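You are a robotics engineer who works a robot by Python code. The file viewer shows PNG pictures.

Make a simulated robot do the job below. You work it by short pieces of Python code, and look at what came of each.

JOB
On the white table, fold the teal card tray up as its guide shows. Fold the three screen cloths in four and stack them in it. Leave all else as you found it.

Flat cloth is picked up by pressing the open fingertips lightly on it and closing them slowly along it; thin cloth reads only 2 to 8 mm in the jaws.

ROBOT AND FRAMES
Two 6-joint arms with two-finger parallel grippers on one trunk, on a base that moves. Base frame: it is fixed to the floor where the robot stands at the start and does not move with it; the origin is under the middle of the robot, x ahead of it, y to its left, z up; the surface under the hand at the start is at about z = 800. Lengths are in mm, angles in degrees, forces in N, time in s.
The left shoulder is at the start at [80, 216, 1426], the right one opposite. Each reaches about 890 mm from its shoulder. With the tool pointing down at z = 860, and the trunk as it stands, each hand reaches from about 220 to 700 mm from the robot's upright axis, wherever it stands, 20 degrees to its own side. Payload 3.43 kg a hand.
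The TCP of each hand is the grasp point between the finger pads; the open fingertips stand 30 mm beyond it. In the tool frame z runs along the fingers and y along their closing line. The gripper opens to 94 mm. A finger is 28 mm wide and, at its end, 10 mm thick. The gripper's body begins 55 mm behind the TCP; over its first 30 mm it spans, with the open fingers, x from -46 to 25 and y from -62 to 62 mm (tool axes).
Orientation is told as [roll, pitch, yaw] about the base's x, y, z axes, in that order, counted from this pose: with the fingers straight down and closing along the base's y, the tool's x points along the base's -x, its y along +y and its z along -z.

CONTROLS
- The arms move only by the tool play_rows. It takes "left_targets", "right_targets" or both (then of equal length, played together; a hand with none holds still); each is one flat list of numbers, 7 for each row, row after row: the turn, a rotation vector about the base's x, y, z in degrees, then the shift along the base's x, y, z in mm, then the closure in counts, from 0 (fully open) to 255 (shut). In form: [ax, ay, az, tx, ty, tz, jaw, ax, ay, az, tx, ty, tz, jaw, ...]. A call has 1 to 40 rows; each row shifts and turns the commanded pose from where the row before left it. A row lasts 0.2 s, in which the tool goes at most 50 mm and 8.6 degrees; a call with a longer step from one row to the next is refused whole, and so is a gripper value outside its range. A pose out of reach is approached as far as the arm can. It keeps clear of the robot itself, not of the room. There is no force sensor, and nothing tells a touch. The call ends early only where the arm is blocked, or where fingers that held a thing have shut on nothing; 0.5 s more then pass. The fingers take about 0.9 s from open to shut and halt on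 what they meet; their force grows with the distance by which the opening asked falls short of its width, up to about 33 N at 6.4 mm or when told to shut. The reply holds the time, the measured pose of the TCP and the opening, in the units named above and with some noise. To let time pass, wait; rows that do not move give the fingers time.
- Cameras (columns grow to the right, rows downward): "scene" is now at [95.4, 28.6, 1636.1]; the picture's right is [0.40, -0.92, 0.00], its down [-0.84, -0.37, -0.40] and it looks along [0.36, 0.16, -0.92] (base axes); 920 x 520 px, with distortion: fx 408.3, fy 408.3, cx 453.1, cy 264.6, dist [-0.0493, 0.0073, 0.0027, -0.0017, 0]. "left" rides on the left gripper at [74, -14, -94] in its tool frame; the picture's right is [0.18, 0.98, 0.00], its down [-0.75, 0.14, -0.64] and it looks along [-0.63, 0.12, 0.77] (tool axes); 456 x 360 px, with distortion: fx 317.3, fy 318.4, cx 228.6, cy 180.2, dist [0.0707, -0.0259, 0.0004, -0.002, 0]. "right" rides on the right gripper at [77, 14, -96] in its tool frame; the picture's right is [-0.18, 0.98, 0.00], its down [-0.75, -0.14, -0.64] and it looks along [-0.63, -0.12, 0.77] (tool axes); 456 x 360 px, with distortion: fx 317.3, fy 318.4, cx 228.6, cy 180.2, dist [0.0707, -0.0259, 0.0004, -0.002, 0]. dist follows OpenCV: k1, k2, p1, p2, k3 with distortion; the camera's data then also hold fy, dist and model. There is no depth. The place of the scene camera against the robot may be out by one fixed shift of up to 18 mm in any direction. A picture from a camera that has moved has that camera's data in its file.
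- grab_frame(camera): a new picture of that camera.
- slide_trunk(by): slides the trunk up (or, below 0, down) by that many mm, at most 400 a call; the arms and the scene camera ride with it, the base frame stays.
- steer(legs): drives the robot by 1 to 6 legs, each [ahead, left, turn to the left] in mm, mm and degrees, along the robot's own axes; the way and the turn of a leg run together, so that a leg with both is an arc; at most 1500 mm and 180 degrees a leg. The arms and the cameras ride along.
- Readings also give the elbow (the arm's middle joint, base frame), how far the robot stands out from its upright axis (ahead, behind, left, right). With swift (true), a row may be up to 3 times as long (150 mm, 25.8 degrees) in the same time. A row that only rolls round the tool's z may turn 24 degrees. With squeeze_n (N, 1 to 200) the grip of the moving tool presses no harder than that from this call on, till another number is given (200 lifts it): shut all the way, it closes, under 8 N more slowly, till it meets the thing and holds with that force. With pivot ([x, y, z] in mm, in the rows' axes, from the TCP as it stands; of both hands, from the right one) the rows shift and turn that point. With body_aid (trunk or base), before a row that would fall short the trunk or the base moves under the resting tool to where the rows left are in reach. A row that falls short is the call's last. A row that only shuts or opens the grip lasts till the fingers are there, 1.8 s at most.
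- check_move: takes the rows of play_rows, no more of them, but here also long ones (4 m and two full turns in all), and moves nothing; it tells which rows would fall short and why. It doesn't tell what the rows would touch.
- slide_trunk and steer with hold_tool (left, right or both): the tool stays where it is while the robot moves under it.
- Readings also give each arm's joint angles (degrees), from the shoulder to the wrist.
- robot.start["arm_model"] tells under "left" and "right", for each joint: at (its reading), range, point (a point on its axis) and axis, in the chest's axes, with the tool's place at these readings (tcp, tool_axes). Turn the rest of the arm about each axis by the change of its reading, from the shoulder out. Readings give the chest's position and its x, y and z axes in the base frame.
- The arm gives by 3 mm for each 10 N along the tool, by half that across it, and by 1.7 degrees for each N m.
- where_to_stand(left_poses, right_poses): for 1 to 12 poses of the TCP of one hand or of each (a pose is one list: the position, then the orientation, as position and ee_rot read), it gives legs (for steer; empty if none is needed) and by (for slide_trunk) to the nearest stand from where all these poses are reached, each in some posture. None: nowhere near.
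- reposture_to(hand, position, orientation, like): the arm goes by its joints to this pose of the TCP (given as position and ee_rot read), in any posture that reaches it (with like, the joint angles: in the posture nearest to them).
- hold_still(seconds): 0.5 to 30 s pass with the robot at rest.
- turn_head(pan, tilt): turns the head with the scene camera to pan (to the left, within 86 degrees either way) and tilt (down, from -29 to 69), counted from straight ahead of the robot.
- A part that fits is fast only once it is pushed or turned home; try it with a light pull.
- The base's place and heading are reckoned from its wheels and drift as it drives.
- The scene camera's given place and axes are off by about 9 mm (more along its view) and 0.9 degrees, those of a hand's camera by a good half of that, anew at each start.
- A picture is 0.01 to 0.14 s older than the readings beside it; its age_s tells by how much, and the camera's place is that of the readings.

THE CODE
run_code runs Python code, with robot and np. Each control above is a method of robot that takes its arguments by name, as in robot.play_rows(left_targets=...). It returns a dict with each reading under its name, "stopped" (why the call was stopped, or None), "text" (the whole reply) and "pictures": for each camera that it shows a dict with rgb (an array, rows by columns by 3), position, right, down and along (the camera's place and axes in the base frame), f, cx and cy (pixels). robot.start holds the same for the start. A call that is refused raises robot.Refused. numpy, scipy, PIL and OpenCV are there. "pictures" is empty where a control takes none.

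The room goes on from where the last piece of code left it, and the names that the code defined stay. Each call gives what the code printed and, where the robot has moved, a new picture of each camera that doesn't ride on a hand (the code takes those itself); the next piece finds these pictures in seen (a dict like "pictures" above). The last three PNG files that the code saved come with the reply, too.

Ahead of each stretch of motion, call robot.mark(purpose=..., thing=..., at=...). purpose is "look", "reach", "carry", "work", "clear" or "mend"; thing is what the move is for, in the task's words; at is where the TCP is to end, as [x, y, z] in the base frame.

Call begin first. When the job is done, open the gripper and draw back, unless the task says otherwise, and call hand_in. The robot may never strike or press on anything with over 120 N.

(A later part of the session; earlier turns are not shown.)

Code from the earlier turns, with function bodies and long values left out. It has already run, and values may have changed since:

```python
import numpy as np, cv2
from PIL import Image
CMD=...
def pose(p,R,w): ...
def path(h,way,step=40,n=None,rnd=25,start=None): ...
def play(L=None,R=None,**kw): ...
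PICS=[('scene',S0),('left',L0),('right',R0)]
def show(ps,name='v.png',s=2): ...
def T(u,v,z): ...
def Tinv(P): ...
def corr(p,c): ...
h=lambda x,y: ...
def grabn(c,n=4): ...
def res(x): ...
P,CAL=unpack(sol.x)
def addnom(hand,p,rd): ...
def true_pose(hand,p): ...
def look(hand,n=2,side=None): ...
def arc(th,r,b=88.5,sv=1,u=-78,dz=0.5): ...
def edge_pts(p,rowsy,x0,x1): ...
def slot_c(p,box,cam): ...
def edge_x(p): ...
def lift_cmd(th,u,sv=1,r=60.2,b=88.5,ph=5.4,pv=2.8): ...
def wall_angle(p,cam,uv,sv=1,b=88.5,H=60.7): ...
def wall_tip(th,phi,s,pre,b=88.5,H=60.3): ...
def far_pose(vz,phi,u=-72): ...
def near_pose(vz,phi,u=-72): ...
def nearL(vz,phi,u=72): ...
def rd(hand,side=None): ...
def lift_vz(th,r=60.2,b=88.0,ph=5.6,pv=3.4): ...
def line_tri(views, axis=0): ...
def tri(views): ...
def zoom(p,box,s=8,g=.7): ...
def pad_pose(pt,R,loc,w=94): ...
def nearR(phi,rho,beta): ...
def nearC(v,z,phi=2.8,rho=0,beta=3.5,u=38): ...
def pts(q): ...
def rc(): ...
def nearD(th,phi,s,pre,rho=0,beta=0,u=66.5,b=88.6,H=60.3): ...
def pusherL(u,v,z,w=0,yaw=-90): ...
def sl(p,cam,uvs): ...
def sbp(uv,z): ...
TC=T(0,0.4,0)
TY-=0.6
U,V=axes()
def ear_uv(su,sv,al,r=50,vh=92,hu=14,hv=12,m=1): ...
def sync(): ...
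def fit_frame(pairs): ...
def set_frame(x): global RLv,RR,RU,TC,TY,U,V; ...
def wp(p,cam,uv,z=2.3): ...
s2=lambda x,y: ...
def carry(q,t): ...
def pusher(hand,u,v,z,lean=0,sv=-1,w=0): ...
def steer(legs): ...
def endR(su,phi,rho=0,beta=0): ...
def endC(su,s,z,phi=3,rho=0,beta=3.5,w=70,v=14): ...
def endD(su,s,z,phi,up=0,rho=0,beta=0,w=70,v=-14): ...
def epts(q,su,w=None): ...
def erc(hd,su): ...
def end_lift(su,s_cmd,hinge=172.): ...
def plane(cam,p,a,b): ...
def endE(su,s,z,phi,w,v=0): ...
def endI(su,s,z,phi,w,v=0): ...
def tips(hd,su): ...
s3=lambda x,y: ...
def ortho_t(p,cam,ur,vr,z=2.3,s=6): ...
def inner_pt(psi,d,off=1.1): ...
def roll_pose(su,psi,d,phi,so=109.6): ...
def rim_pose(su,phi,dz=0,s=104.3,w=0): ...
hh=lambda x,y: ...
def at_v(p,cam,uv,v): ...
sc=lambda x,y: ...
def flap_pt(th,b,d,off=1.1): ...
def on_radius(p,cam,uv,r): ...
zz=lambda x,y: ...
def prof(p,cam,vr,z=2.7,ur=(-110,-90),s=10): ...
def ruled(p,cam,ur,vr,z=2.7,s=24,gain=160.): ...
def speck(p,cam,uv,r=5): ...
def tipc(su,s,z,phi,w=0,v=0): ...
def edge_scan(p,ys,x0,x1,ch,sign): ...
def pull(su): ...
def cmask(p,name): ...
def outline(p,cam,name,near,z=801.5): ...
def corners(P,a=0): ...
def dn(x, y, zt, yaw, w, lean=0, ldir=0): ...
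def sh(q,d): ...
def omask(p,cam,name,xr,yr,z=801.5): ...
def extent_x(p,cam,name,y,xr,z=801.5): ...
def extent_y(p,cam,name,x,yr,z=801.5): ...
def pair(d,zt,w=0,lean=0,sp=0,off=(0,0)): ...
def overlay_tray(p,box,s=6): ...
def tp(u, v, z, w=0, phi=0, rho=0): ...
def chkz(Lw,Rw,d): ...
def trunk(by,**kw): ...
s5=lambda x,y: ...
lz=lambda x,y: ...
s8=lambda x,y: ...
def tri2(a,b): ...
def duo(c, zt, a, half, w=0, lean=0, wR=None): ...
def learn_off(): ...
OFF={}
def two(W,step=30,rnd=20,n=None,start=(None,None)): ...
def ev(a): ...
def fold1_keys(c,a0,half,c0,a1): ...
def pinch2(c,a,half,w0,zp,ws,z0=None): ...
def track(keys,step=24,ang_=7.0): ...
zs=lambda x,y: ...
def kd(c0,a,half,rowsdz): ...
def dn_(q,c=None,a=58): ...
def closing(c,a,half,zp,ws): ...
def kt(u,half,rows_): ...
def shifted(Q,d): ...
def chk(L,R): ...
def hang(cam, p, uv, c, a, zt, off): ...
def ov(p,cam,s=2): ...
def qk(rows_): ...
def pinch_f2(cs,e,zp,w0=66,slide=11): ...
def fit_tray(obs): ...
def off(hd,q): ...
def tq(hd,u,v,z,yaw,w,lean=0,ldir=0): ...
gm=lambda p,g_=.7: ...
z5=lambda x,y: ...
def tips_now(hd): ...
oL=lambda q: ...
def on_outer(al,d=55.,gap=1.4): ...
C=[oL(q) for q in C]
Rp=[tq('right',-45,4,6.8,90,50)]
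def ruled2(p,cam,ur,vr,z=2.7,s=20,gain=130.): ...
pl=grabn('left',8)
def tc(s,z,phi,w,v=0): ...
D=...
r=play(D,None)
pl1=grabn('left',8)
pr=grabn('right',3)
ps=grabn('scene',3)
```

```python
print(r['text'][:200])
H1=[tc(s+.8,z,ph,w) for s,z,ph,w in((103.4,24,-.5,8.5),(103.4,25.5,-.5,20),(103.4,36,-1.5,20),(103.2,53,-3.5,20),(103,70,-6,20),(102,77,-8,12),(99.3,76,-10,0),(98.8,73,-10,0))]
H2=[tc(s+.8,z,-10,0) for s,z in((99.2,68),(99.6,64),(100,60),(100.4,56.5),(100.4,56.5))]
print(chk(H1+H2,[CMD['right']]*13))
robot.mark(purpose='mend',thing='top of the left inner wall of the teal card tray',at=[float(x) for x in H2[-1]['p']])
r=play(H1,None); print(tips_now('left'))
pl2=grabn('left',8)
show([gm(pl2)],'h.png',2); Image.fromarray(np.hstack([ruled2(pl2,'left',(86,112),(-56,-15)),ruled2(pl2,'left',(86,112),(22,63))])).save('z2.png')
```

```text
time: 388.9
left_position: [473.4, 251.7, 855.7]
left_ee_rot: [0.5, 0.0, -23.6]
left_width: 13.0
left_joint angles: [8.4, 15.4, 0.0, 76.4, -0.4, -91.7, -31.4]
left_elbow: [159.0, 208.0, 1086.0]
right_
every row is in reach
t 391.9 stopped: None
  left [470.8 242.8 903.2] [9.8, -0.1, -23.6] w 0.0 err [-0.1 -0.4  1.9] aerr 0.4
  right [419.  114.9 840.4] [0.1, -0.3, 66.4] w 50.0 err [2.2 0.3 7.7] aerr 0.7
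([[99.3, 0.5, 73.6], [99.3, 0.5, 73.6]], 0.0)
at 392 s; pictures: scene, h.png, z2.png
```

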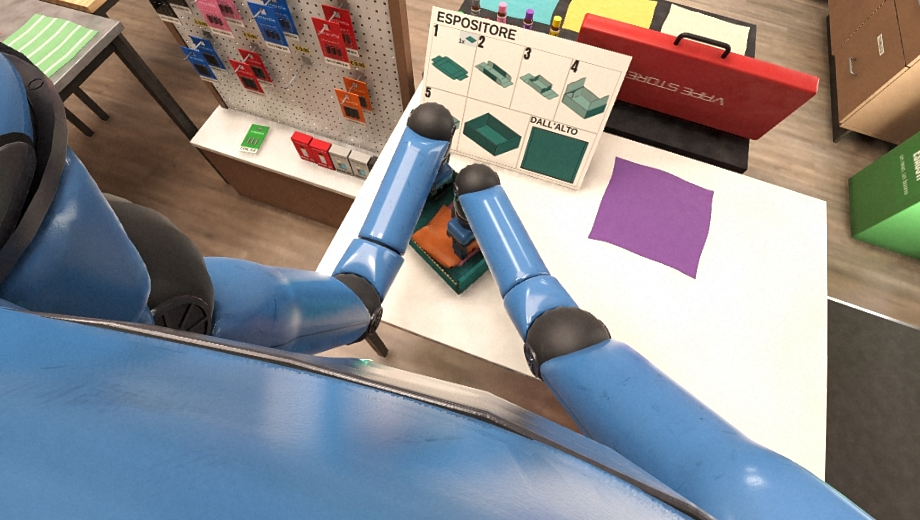

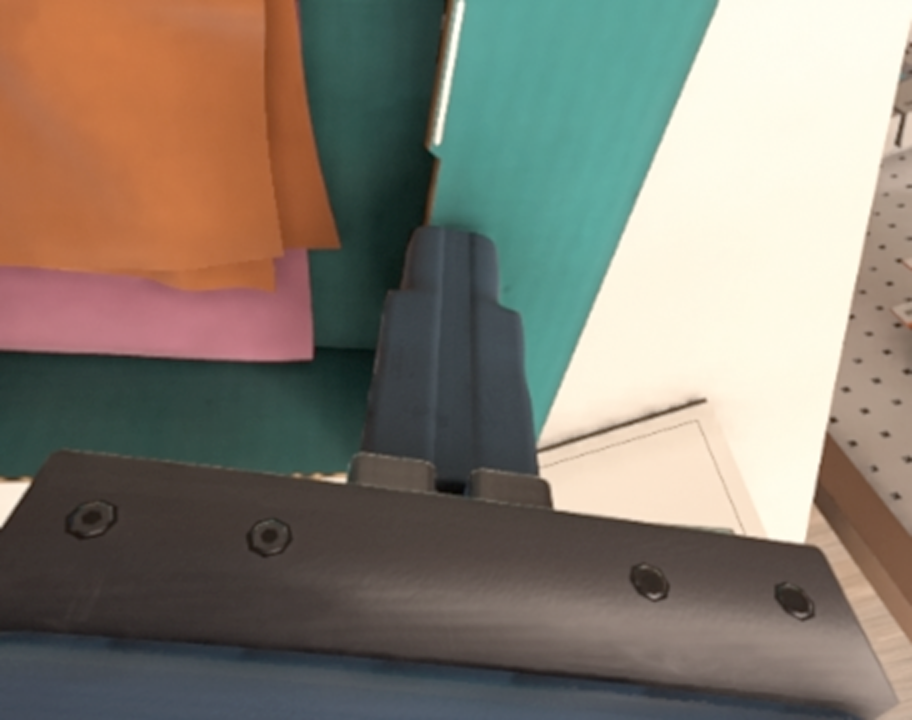

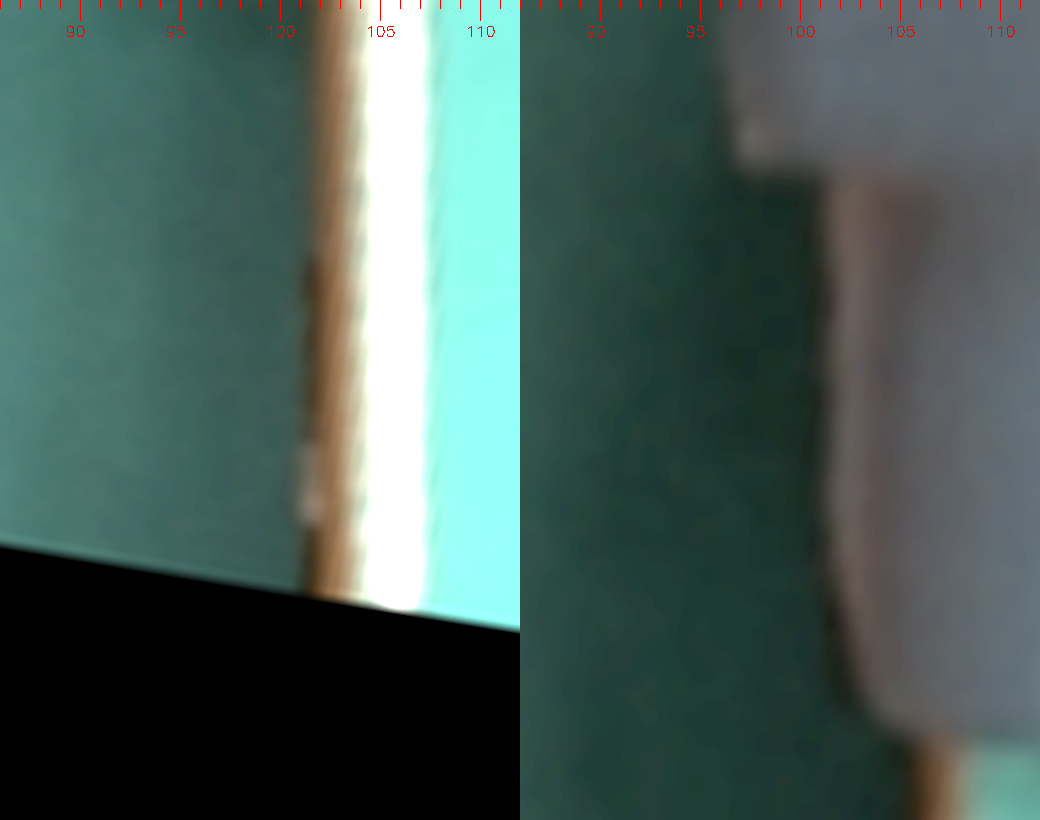

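```python
pr=grabn('right',4); ps=grabn('scene',4)
for z in (68,72,76): print(z,'edge',np.round(Tinv(wp(pl2,'left',h(440,162),z)),1),'tab',np.round(Tinv(wp(pl2,'left',h(433,148),z)),1))
for z in (52,55,58): print(z,'rim',np.round(Tinv(wp(pl2,'left',h(716,2),z)),1),np.round(Tinv(wp(pl2,'left',h(545,430),z)),1))
prs=[p for c,p in PICS if c=='right'][-5:]
print([np.round(Tinv(p['position']),1) for p in prs])
Image.fromarray(np.vstack([np.hstack([zoom(p,(0,0,456,130),2,.7) for p in prs[-4:-2]]),np.hstack([zoom(p,(0,0,456,130),2,.7) for p in prs[-2:]])])).save('z.png')
# floor corner lines and right rim, by edge scan in the right camera
for p in prs[-4:]:
    f=p['rgb'][:,:,1].astype(float); out=[]
    for x in (60,150,250,350):
        y0=int(92-x*.2); seg=f[max(y0-18,0):y0+12,x-6:x+7].mean(1); gg=np.abs(np.diff(seg)); i=np.argmax(gg); out.append(Tinv(wp(p,'right',(x,max(y0-18,0)+i+.5),67.5))[0].round(1))
    print(out)
```

```text
68 edge [ 93.7 -26.1  68. ] tab [ 91.6 -29.1  68. ]
72 edge [ 92.8 -27.9  72. ] tab [ 90.7 -30.7  72. ]
76 edge [ 91.9 -29.6  76. ] tab [ 89.9 -32.4  76. ]
52 rim [153.5 -63.5  52. ] [155.2  79.1  52. ]
55 rim [151.8 -64.   55. ] [153.4  75.8  55. ]
58 rim [150.  -64.4  58. ] [151.6  72.6  58. ]
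[array([-112.6,   -9.3,  184.3]), array([-121.1,   -9.7,  136.6]), array([-121.8,   -9.5,  136.6]), array([-121.6,  -10.3,  136.5]), array([-120.7,   -9.5,  136.6])]
[np.float64(-102.0), np.float64(-102.2), np.float64(-102.3), np.float64(-102.8)]
[np.float64(-104.2), np.float64(-104.3), np.float64(-104.2), np.float64(-104.7)]
[np.float64(-102.2), np.float64(-102.5), np.float64(-102.4), np.float64(-102.3)]
[np.float64(-99.8), np.float64(-101.0), np.float64(-100.6), np.float64(-104.9)]
at 392 s; pictures: z.png
```

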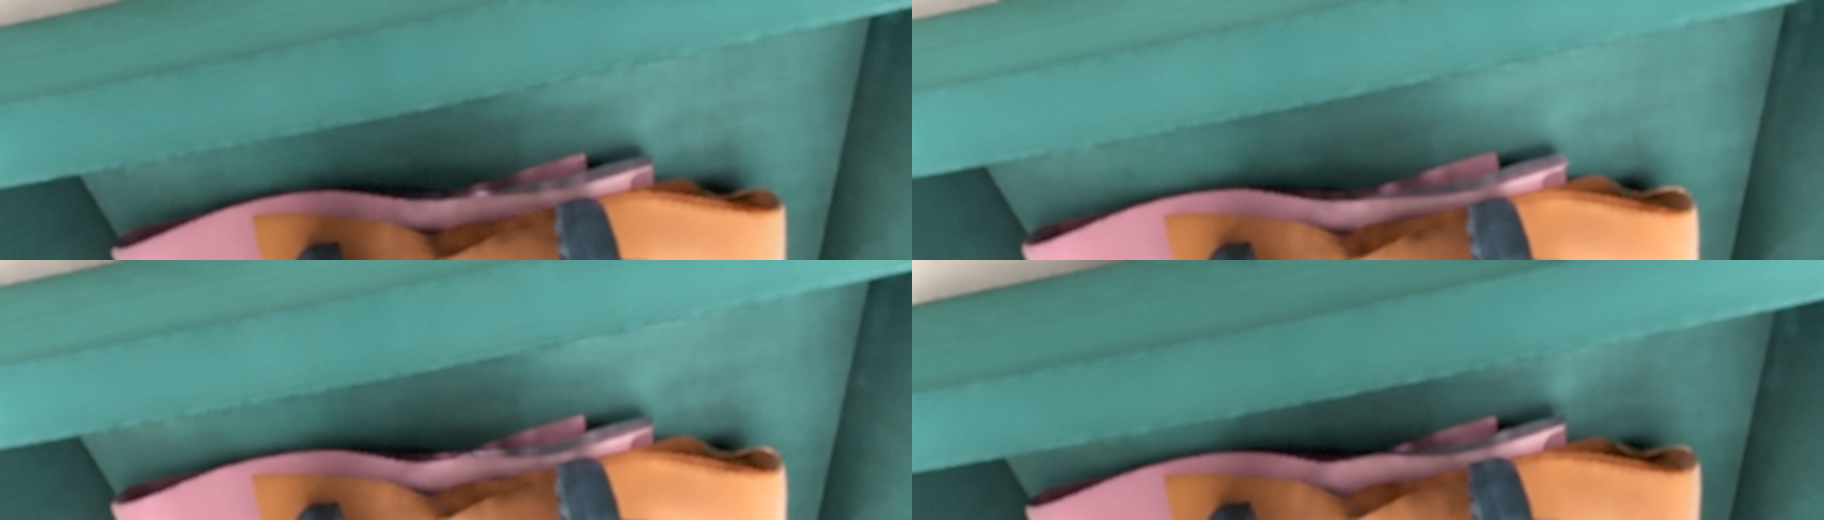

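```python
set_frame([*(TC+3.2*U)[:2],TY])
La=path('left',[tc(100,86,-3,16),oL(endE(1,150,84,16,60)),oL(endE(1,163,66,26,66)),oL(endE(1,160,47,31,62))],n=11,rnd=10)
Lb=[oL(endE(1,152,43.5,31,61))]+[oL(endE(1,*on_outer(al),ph,w)) for al,ph,w in ((36,31,60),(29,30,59),(22,29,58),(15,28,58),(8,26,58),(3,23,58),(1,20,58))]
C=[endI(1,*a) for a in((55,68,15,57.5),(55,58,11,57),(55,51,9,56.6))]+[roll_pose(1,*a) for a in((209,50,8,111),(217,50.5,6,111),(225,51,4,111),(233,51.5,3,111),(241,52,2,111),(248,52,1,111),(255,52,0,111.3))]
C=[oL(q) for q in C]
Rp=[pose(CMD['right']['p']+[0,0,-1.5*i],CMD['right']['R'],CMD['right']['w']) for i in (1,2)]
for q in La+Lb+C: print([np.round(Tinv(q['p']+OFF['left'][0]+q['R']@np.array([0,k*q['w']/2,30]))[[0,2]],1).tolist() for k in(1,-1)],end=' ')
t=chk(La+Lb+C,Rp+[Rp[-1]]*(len(La+Lb+C)-2)); print(); print(t)
if 'every row' in t:
    robot.mark(purpose='mend',thing='left inner wall of the teal card tray',at=[float(x) for x in C[-1]['p']])
    r=play(La+Lb+C,Rp)
    print(tips_now('left'),tips_now('right'))
    pl=grabn('left',8); pr=grabn('right',3)
    show([gm(pl),gm(pr)],'h.png',2); Image.fromarray(ruled2(pl,'left',(72,112),(-56,-15))).save('z2.png')
```

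```text
[[99.8, 77.1], [95.2, 76.4]] [[106.7, 84.7], [92.7, 83.7]] [[115.4, 86.8], [91.9, 86.9]] [[124.7, 86.8], [91.7, 89.3]] [[133.8, 86.3], [91.7, 92.5]] [[142.7, 85.3], [91.9, 96.5]] [[150.8, 82.6], [93.2, 99.7]] [[156.3, 75.4], [97.5, 97.6]] [[161.5, 67.9], [102.3, 95.3]] [[161.3, 54.7], [105.5, 85.5]] [[160.1, 47.0], [106.9, 78.9]] [[152.1, 43.5], [99.7, 74.9]] [[141.5, 45.1], [90.0, 75.9]] [[135.9, 48.8], [84.8, 78.3]] [[130.0, 51.9], [79.2, 79.9]] [[123.6, 54.2], [72.4, 81.3]] [[117.1, 55.7], [64.9, 81.0]] [[112.3, 56.3], [58.9, 78.9]] [[110.4, 56.4], [55.9, 76.2]] [[110.6, 53.1], [55.0, 68.0]] [[111.0, 47.2], [55.0, 58.0]] [[110.9, 42.2], [55.0, 51.0]] [[111.0, 36.8], [57.3, 44.3]] [[111.0, 32.3], [60.3, 37.6]] [[111.0, 28.1], [64.3, 31.4]] [[111.0, 23.5], [69.1, 25.7]] [[111.0, 19.5], [74.6, 20.7]] [[111.0, 16.9], [80.2, 17.4]] [[111.3, 14.9], [86.1, 14.8]] 
every row is in reach
t 398.2 stopped: None
  left [472.7 247.9 845.5] [0.1, 0.1, -23.8] w 23.8 err [-1.1 -2.2  1.9] aerr 0.5
  right [418.3 113.4 839.8] [0.2, -0.1, 66.4] w 50.0 err [ 1.5 -1.2 10.1] aerr 0.7
([[108.4, 0.1, 15.5], [84.6, 0.0, 15.5]], 23.8) ([[-48.6, -21.0, 9.9], [-48.6, 29.0, 9.7]], 50.0)
at 398 s; pictures: scene, h.png, z2.png
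```

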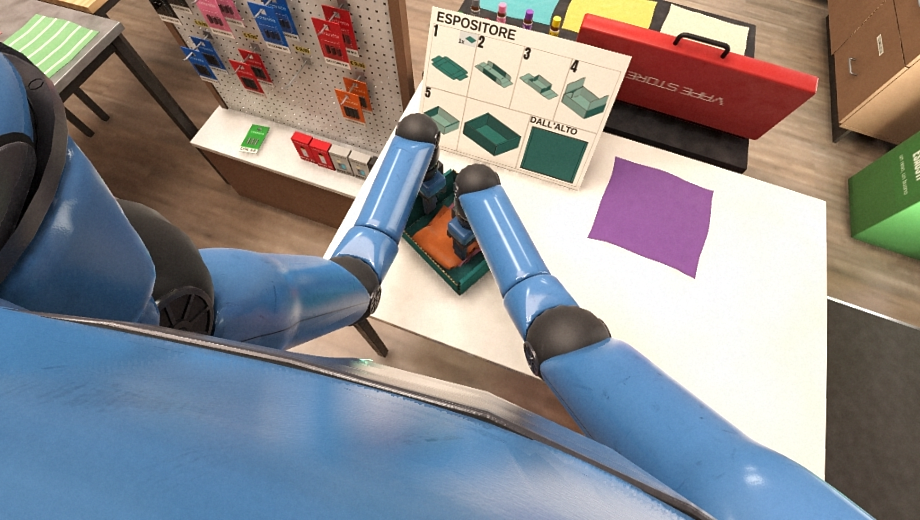

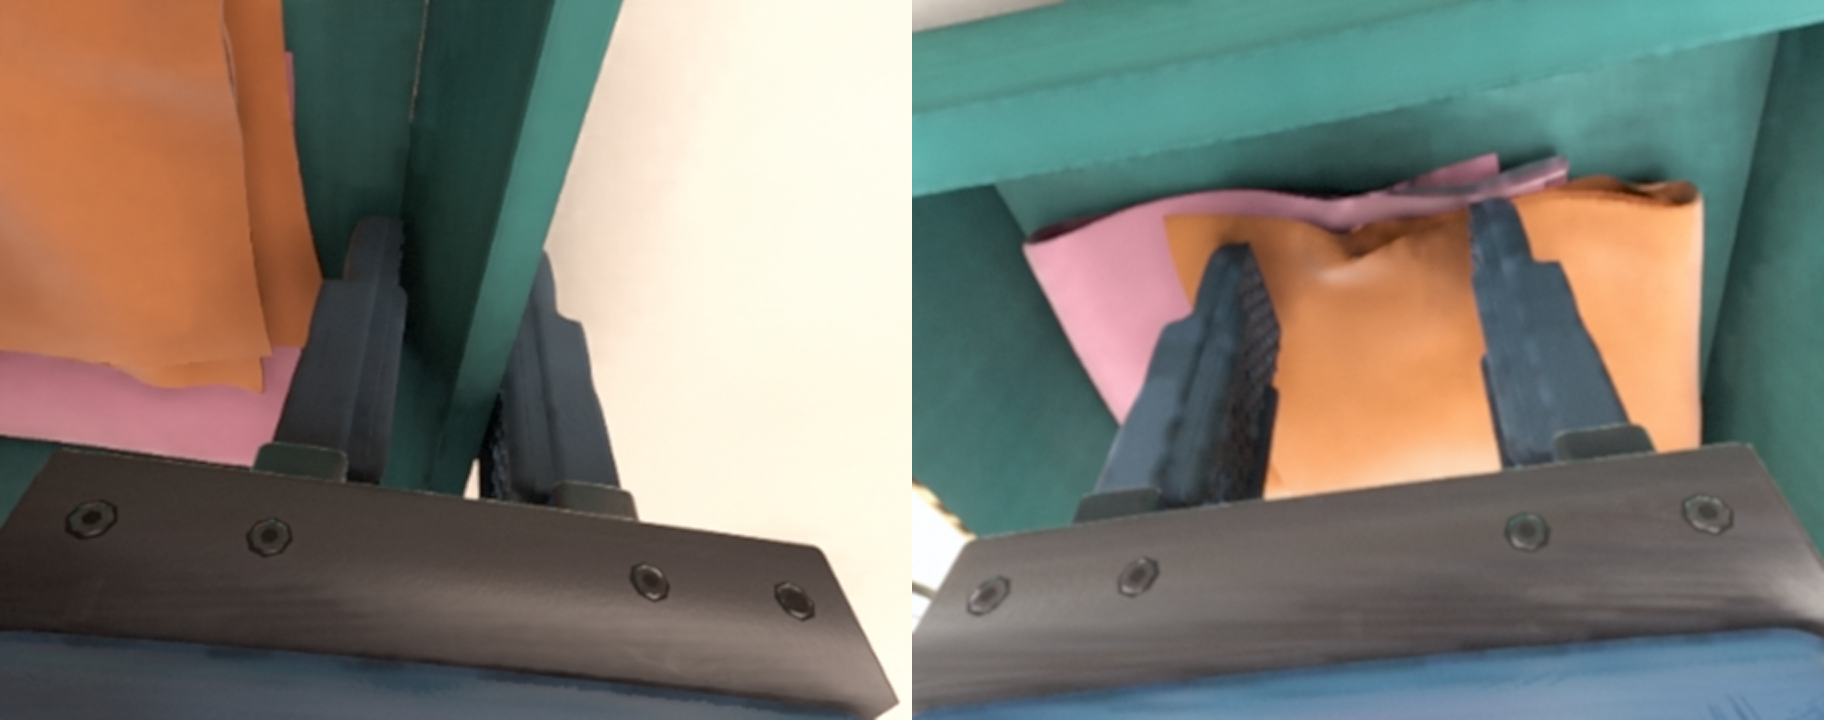

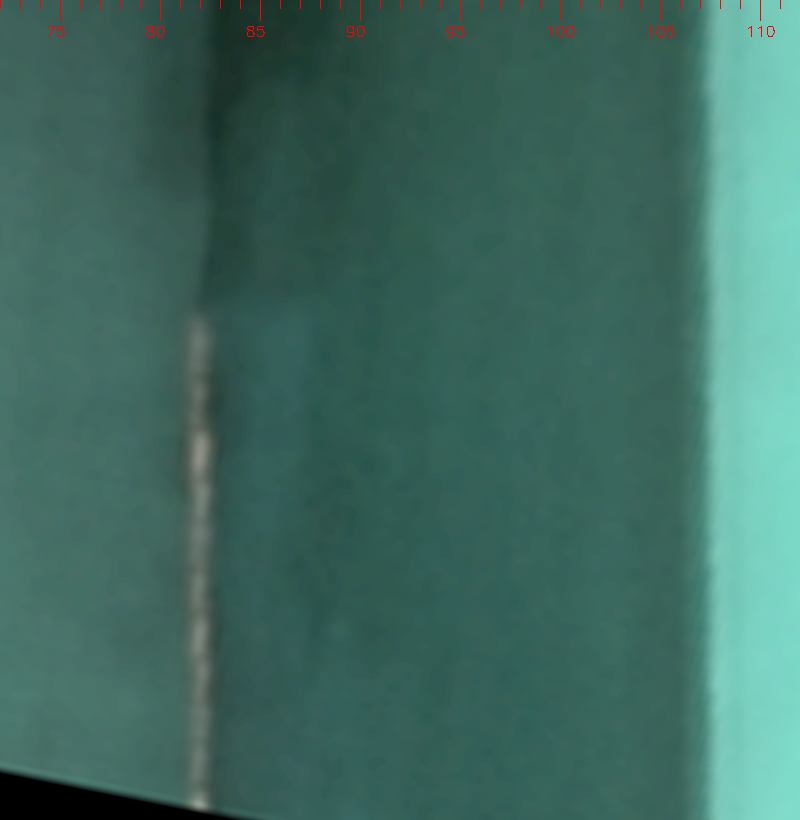

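```python
learn_off()
D=[tc(s,z,ph,w) for s,z,ph,w in((99.5,15.5,-.7,21),(102.5,15.8,-1.5,17.5),(105,16,-2.3,17.5),(107,16,-3,17.5),(107.3,16,-3,17.5))]
r=play(D,None); print(tips_now('left'),tips_now('right'))
pl1=grabn('left',8)
D=[tc(107.3,z,-3,17.5) for z in(14,12,10.5,10.5)]
r=play(D,None); print(tips_now('left'),tips_now('right'))
pl2=grabn('left',8)
show([gm(pl1),gm(pl2)],'h.png',2); Image.fromarray(np.hstack([ruled2(p,'left',(86,112),(-52,-15)) for p in (pl1,pl2)])).save('z2.png')
```

```text
time: 399.7
left_position: [477.1, 255.7, 846.0]
left_ee_rot: [2.0, -0.1, -23.5]
left_width: 16.9
left_joint angles: [8.2, 15.5, 0.0, 74.8, -1.6, -89.2, -31.1]
left_elbow: [159.0, 207.0, 1086.0]
right_position: [420.7, 116.9, 841.1]
right_ee_rot: [0.2, -0.7, 66.4]
right_width: 50.0
right_joint angles: [-42.5, 33.0, 0.0, 46.3, 0.5, -78.7, -24.7]
right_elbow: [193.0, -89.0, 1142.0]
left joints allow a turn about the tool's z of: [140.0, -200.0]
trunk travel left (down, up): [-757.0, 83.0]
robot x, y, heading: [-57.3, -24.0, -1.1]
stands out: [580.0, 370.0, 340.0, 330.0]
chest position: [-54.8, -24.9, 1425.6]
chest axes: [[0.9999, -0.0114, 0.0001], [0.0114, 0.9999, 0.0], [-0.0001, 0.0, 1.0]]
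head pan, tilt: [23.6, 66.6]
stopped in row 4 (left hand): the held thing left the tool; the commanded pose is now the measured one
t 399.7 stopped: stopped in row 4 (left hand): the held thing left the tool; the commanded pose is now the measured one
  left [477.1 255.7 846. ] [2.0, -0.1, -23.5] w 16.9 err [-0.4 -2.9  1.9] aerr 1.0
  right [420.7 116.9 841.1] [0.2, -0.7, 66.4] w 50.0 err [ 3.9  2.3 11.4] aerr 1.1
([[114.8, 1.1, 16.3], [97.9, 1.1, 15.7]], 16.9) ([[-44.1, -20.2, 11.2], [-44.1, 29.8, 11.0]], 50.0)
t 400.6 stopped: None
  left [477.  255.4 841.2] [2.0, -0.1, -23.5] w 16.6 err [-0.5 -3.2  2.6] aerr 1.0
  right [420.5 116.7 841.1] [0.1, -0.7, 66.4] w 50.0 err [ 3.7  2.1 11.4] aerr 1.1
([[114.4, 1.1, 11.5], [97.8, 1.1, 10.9]], 16.6) ([[-44.3, -20.3, 11.1], [-44.3, 29.7, 11.1]], 50.0)
at 401 s; pictures: scene, h.png, z2.png
```

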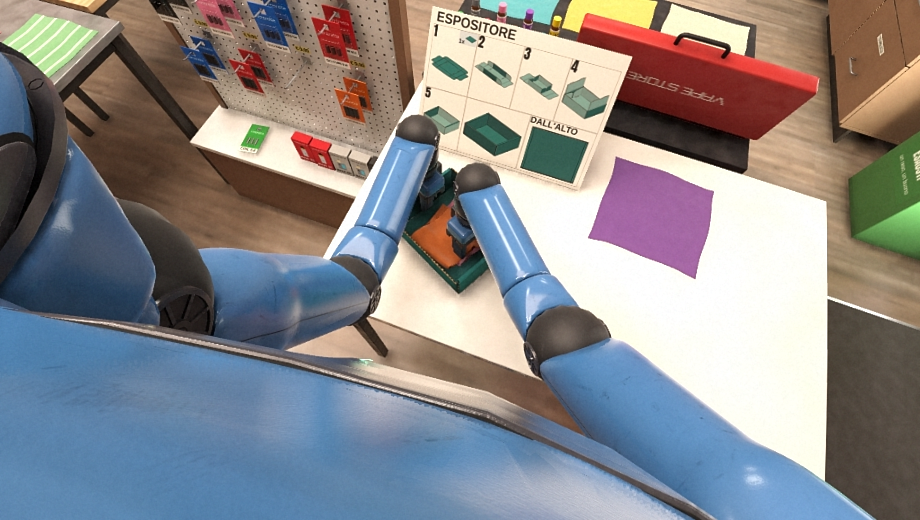

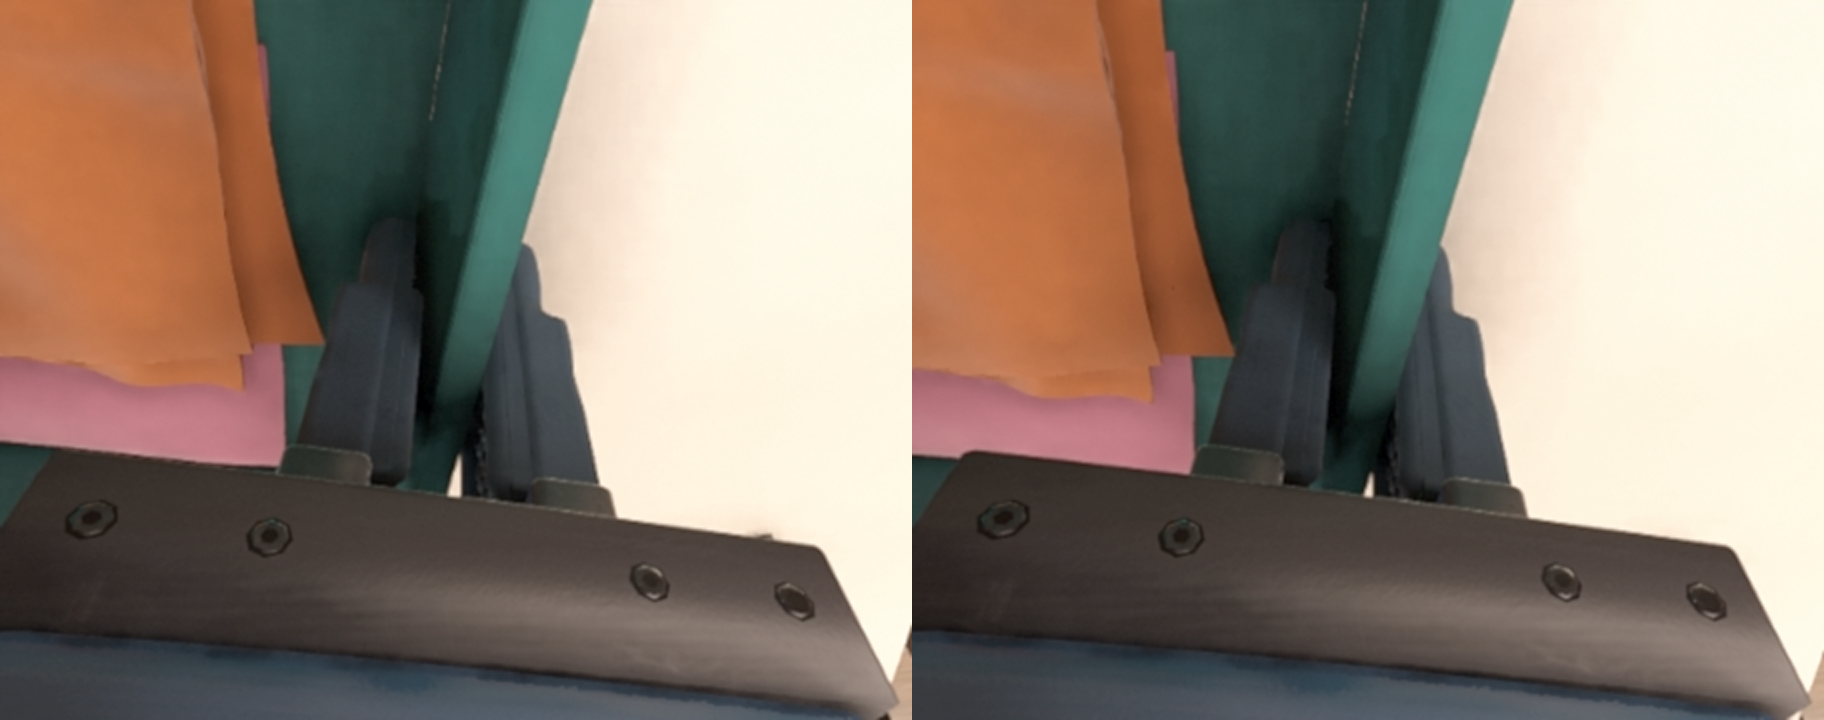

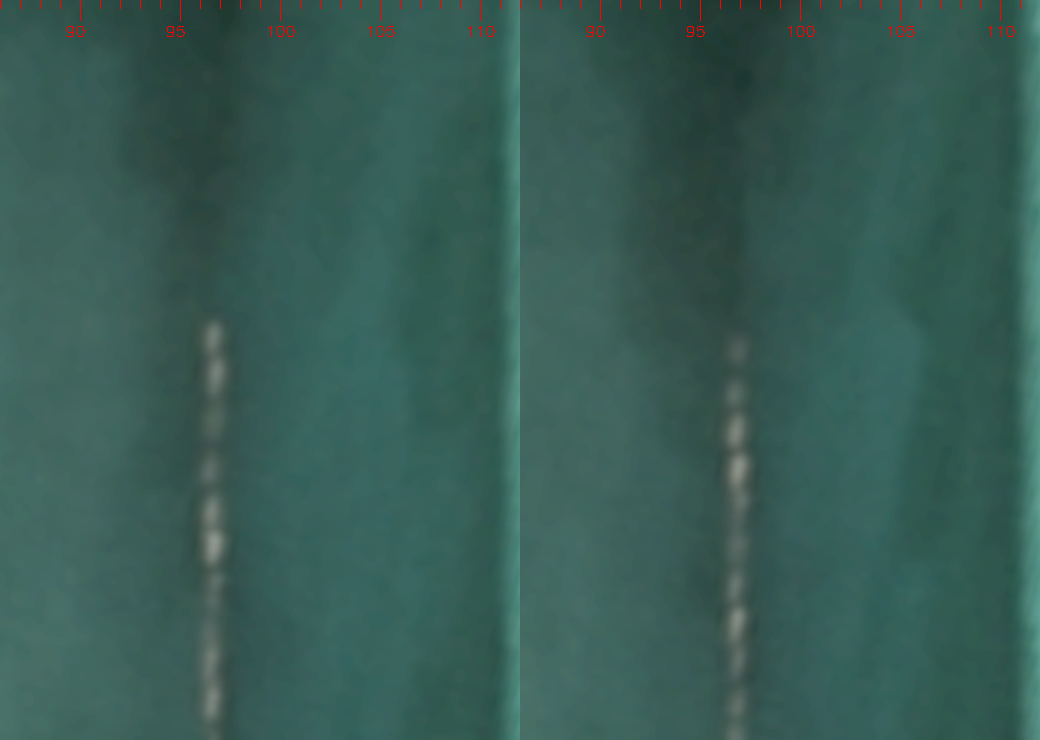

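```python
pr=grabn('right',6); ps=grabn('scene',6)
prs=[p for c,p in PICS if c=='right'][-6:]
def rimu(p):
    f=cv2.GaussianBlur(p['rgb'][:,:,1].astype(float),(0,0),1); out=[]
    for x in (15,30,60,100):
        y0=int(96-x*.2); seg=f[y0-18:y0+16,x-4:x+5].mean(1); gg=-np.diff(seg); i=np.argmax(gg); out.append(Tinv(wp(p,'right',(x,y0-18+i+.5),67.5))[0].round(1))
    return np.array(out)
for p in prs: print(np.round(Tinv(p['position']),1),rimu(p))
pss=[p for c,p in PICS if c=='scene']
Image.fromarray(np.hstack([overlay_tray(p,(395,215,495,305),9) for p in (pss[-3],ps)])).save('z.png')
show([gm(prs[-2]),gm(pr)],'h.png',2)
```

```text
[-124.3   -9.7  136.6] [-105.1 -105.2 -105.2 -105.4]
[-125.    -9.5  136.6] [-107.3 -107.2 -107.4 -107.6]
[-124.8  -10.3  136.5] [-105.4 -105.5 -105.4 -105.4]
[-123.9   -9.5  136.6] [-101.7 -101.8 -101.8 -101.8]
[-125.2   -9.5  136.3] [-105.3 -105.4 -105.6 -105.4]
[-122.3   -8.9  136.8] [-99.7 -99.5 -99.8 -99.8]
at 401 s; pictures: z.png, h.png
```

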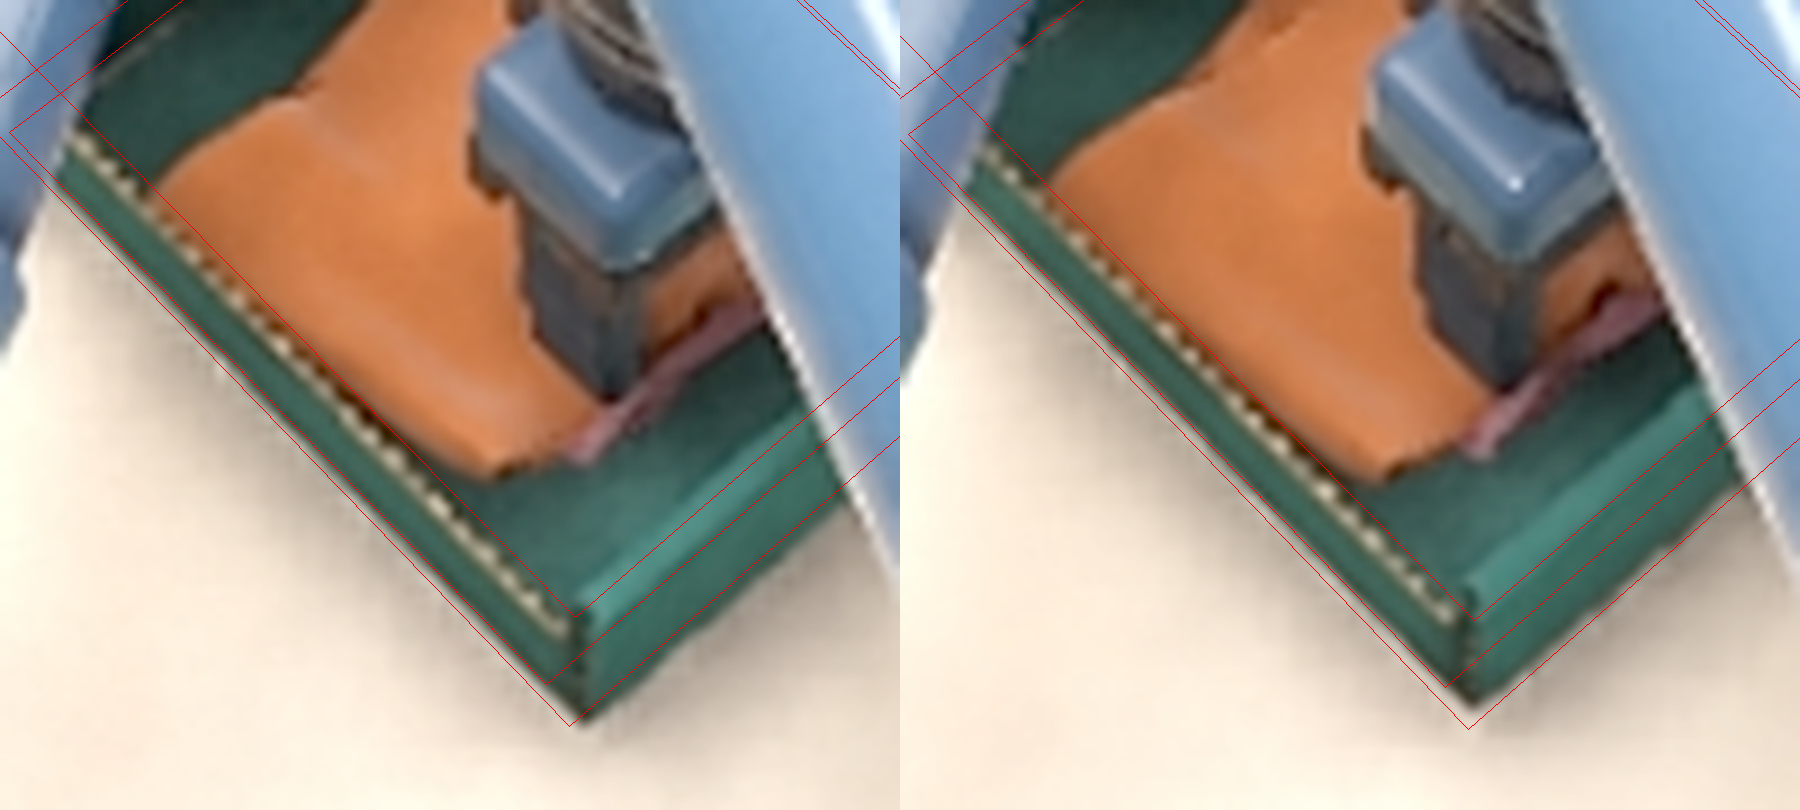

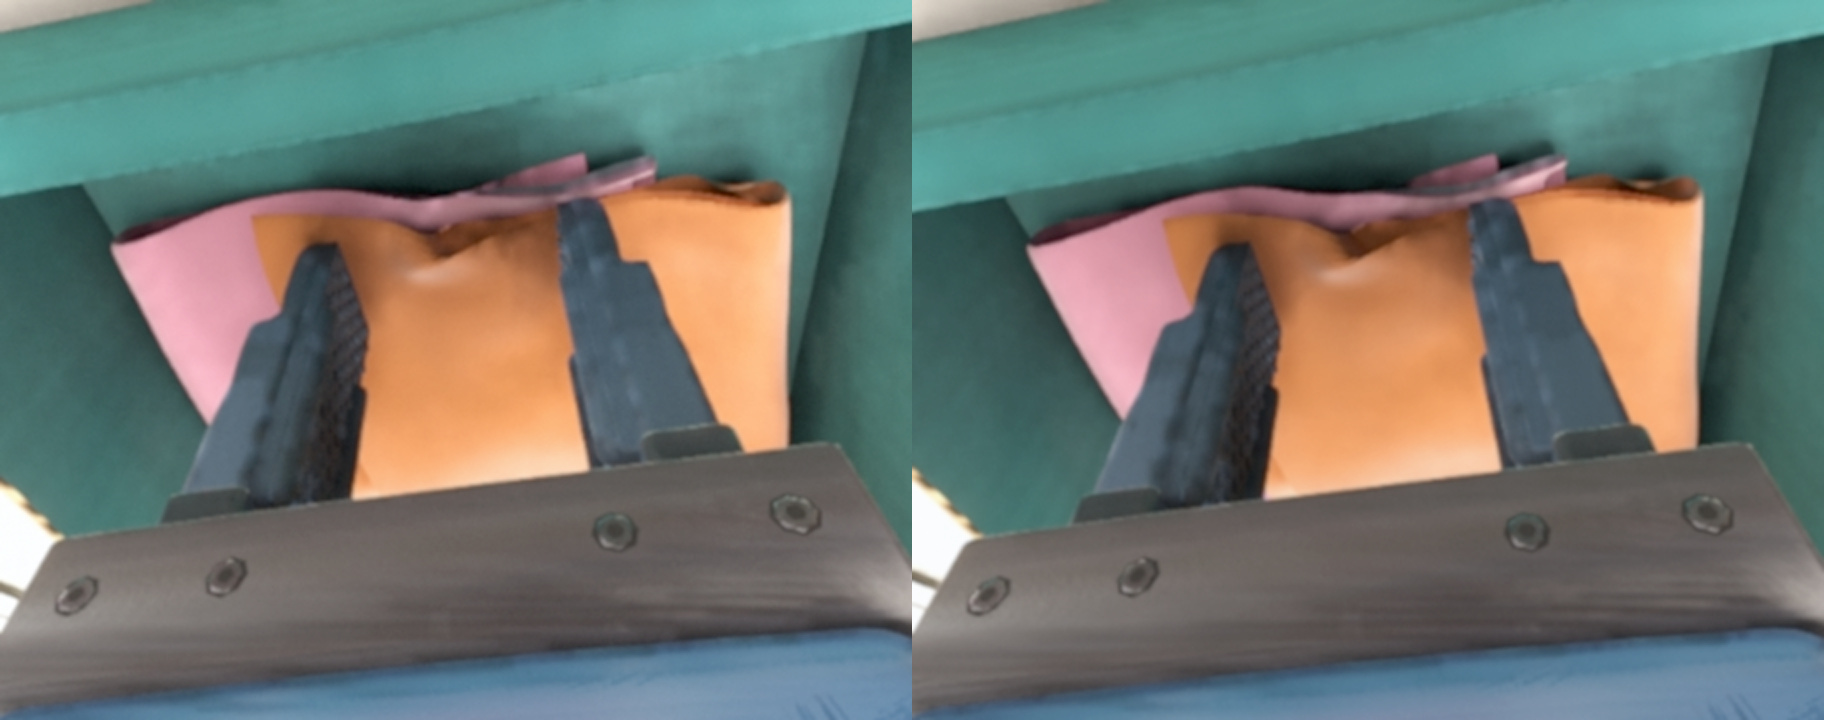

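```python
sync()
for hd in CMD: OFF[hd]=(np.zeros(3),np.eye(3))
set_frame([*(TC+2.5*U)[:2],TY])   # slot's inner edge now at u=97.3, outer face at 110.1, as in the first try
print(tips_now('left'))
D=[tc(s,z,ph,w,1) for s,z,ph,w in((103.7,13.5,-1.3,17.5),(103.6,15,-.6,0),(103.6,15,-.6,0))]
Rp=[pose(CMD['right']['p']+[0,0,-1.5],CMD['right']['R'],CMD['right']['w'])]
r=play(D,Rp,squeeze_n=13); print(tips_now('left'),tips_now('right'))
pl1=grabn('left',8); pr=grabn('right',3); print(rimu(pr))
show([gm(pl1)],'h.png',2); Image.fromarray(np.hstack([ruled2(p,'left',(86,112),(-52,-15)) for p in (pl1,)])).save('z2.png')
```

```text
([[111.9, 1.1, 11.5], [95.3, 1.1, 10.9]], 16.6)
t 401.7 stopped: None
  left [477.3 256.4 843.6] [0.5, 0.0, -23.5] w 13.3 err [ 0.   0.3 -1.4] aerr 0.1
  right [420.8 117.5 840.7] [0.2, -0.7, 66.4] w 50.0 err [0.3 0.8 1.1] aerr 0.1
([[110.5, 0.9, 13.7], [97.2, 0.9, 13.5]], 13.3) ([[-46.0, -20.4, 10.8], [-46.0, 29.6, 10.6]], 50.0)
[-102.2 -102.  -102.3 -102.3]
at 402 s; pictures: scene, h.png, z2.png
```

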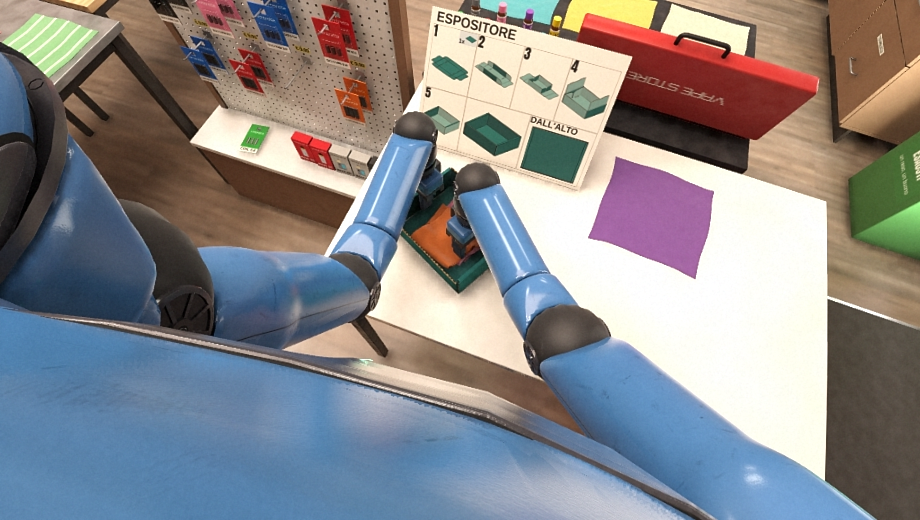

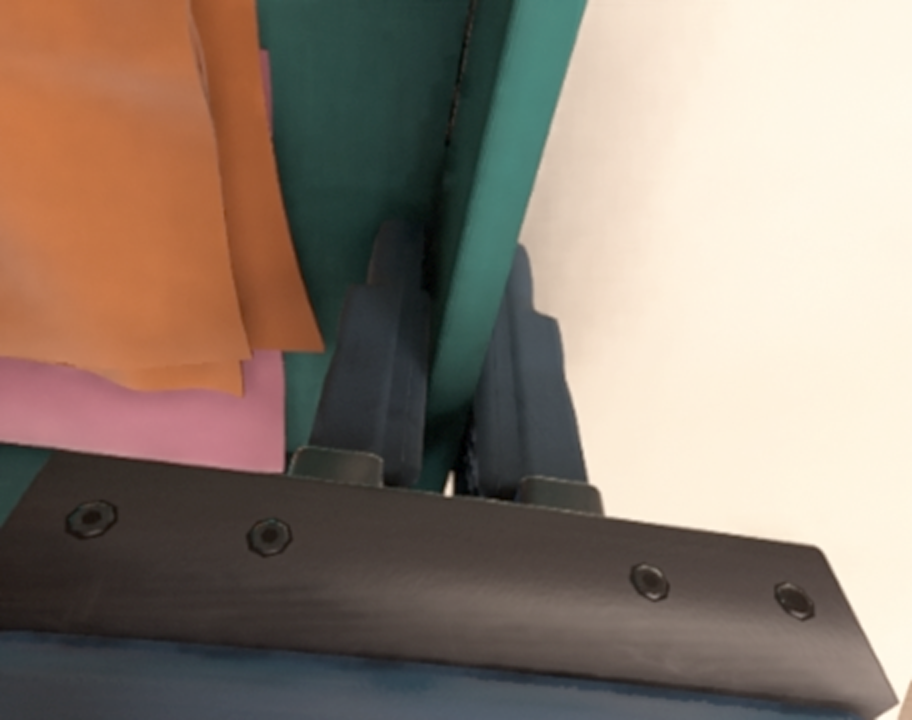

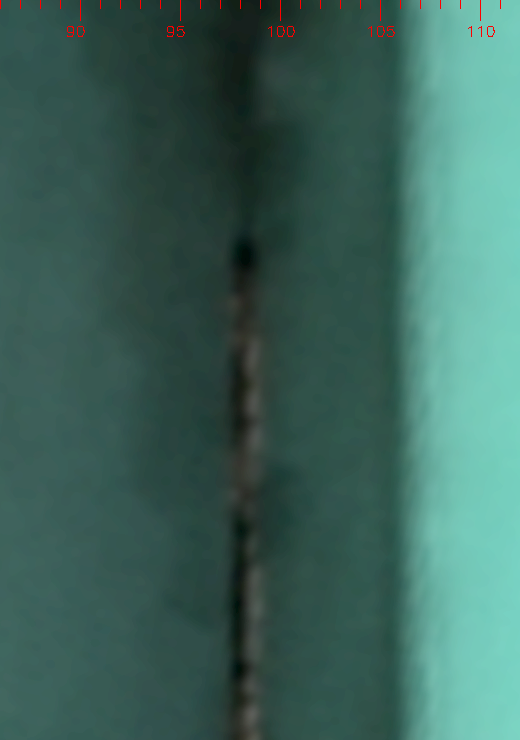

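```python
D=[tc(103.7,z,-.6,0,1) for z in (12,9,6,3,1,1)]
r=play(D,None); print(tips_now('left'),tips_now('right'))
pl2=grabn('left',8)
show([gm(pl1),gm(pl2)],'h.png',2); Image.fromarray(np.hstack([ruled2(p,'left',(86,112),(-52,-15)) for p in (pl1,pl2)])).save('z2.png')
```

```text
t 403.0 stopped: None
  left [477.7 255.9 836.6] [0.8, -0.3, -23.6] w 13.7 err [ 0.4 -0.3  5.6] aerr 0.4
  right [420.  116.9 840.9] [0.1, -0.9, 66.3] w 50.0 err [-0.5  0.2  1.3] aerr 0.2
([[110.5, 1.7, 6.7], [96.8, 1.7, 6.5]], 13.7) ([[-46.7, -20.8, 10.9], [-46.8, 29.2, 10.9]], 50.0)
at 403 s; pictures: scene, h.png, z2.png
```

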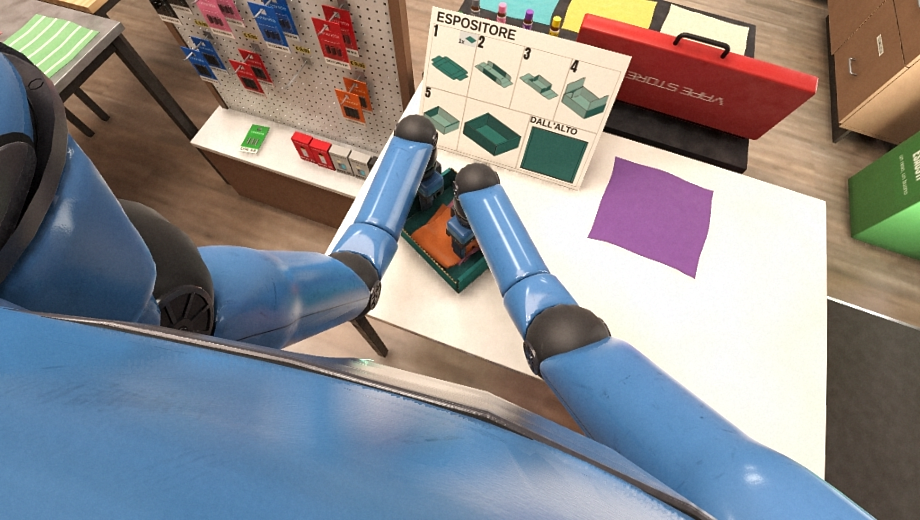

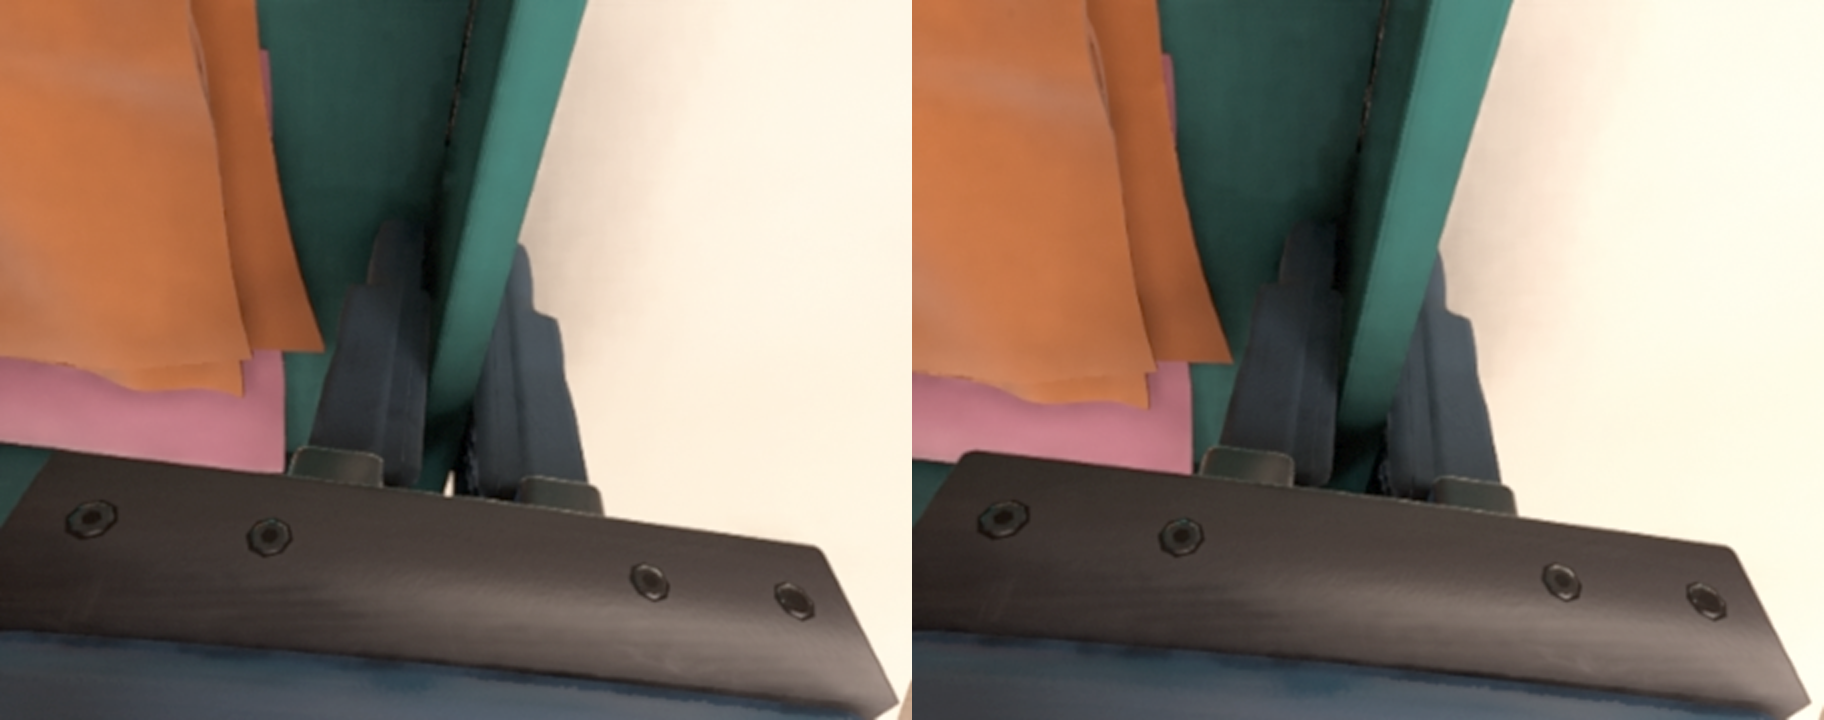

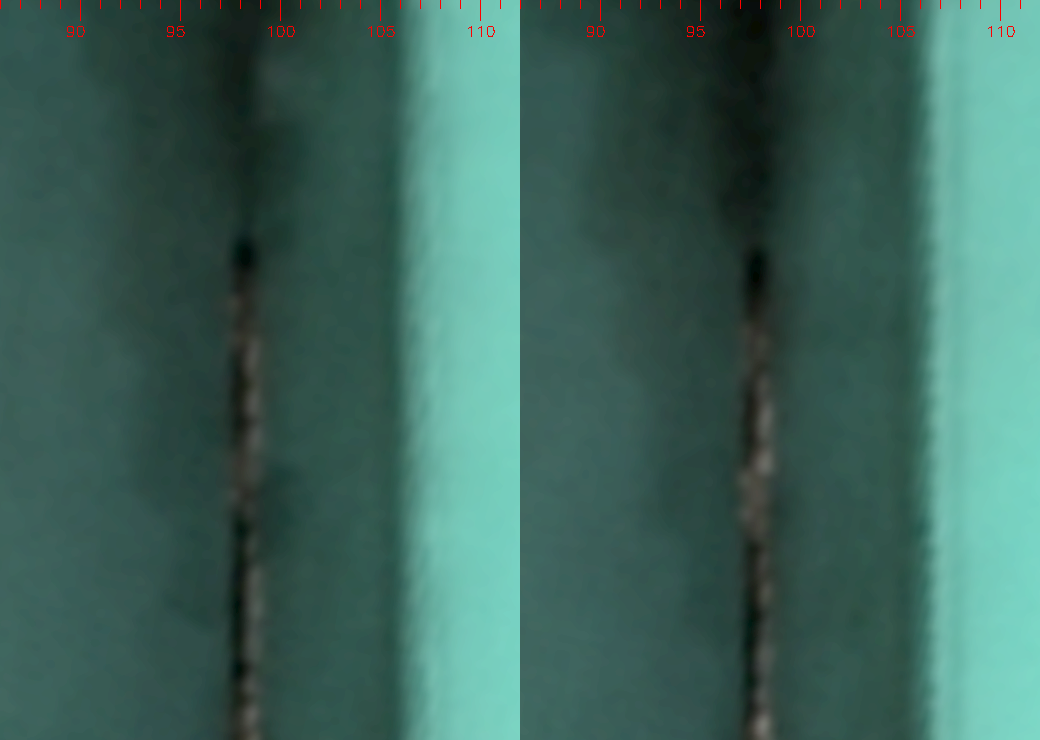

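```python
D=[tc(103.2,2.5,-.6,21,1),tc(103.2,4.5,-.6,21,1)]
r=play(D,None); print(tips_now('left'),tips_now('right'))
pl3=grabn('left',8)
show([gm(pl2),gm(pl3)],'h.png',2); Image.fromarray(np.hstack([ruled2(p,'left',(86,112),(-52,-15)) for p in (pl2,pl3)])).save('z2.png')
```

```text
t 403.9 stopped: None
  left [476.1 256.2 833.4] [0.8, -0.3, -23.6] w 20.5 err [-1.   0.4 -1.1] aerr 0.4
  right [420.6 117.2 840.7] [0.2, -0.7, 66.4] w 50.0 err [0.1 0.5 1.1] aerr 0.1
([[113.6, 0.1, 3.5], [93.1, 0.1, 3.3]], 20.5) ([[-46.3, -20.4, 10.8], [-46.3, 29.6, 10.6]], 50.0)
at 404 s; pictures: scene, h.png, z2.png
```

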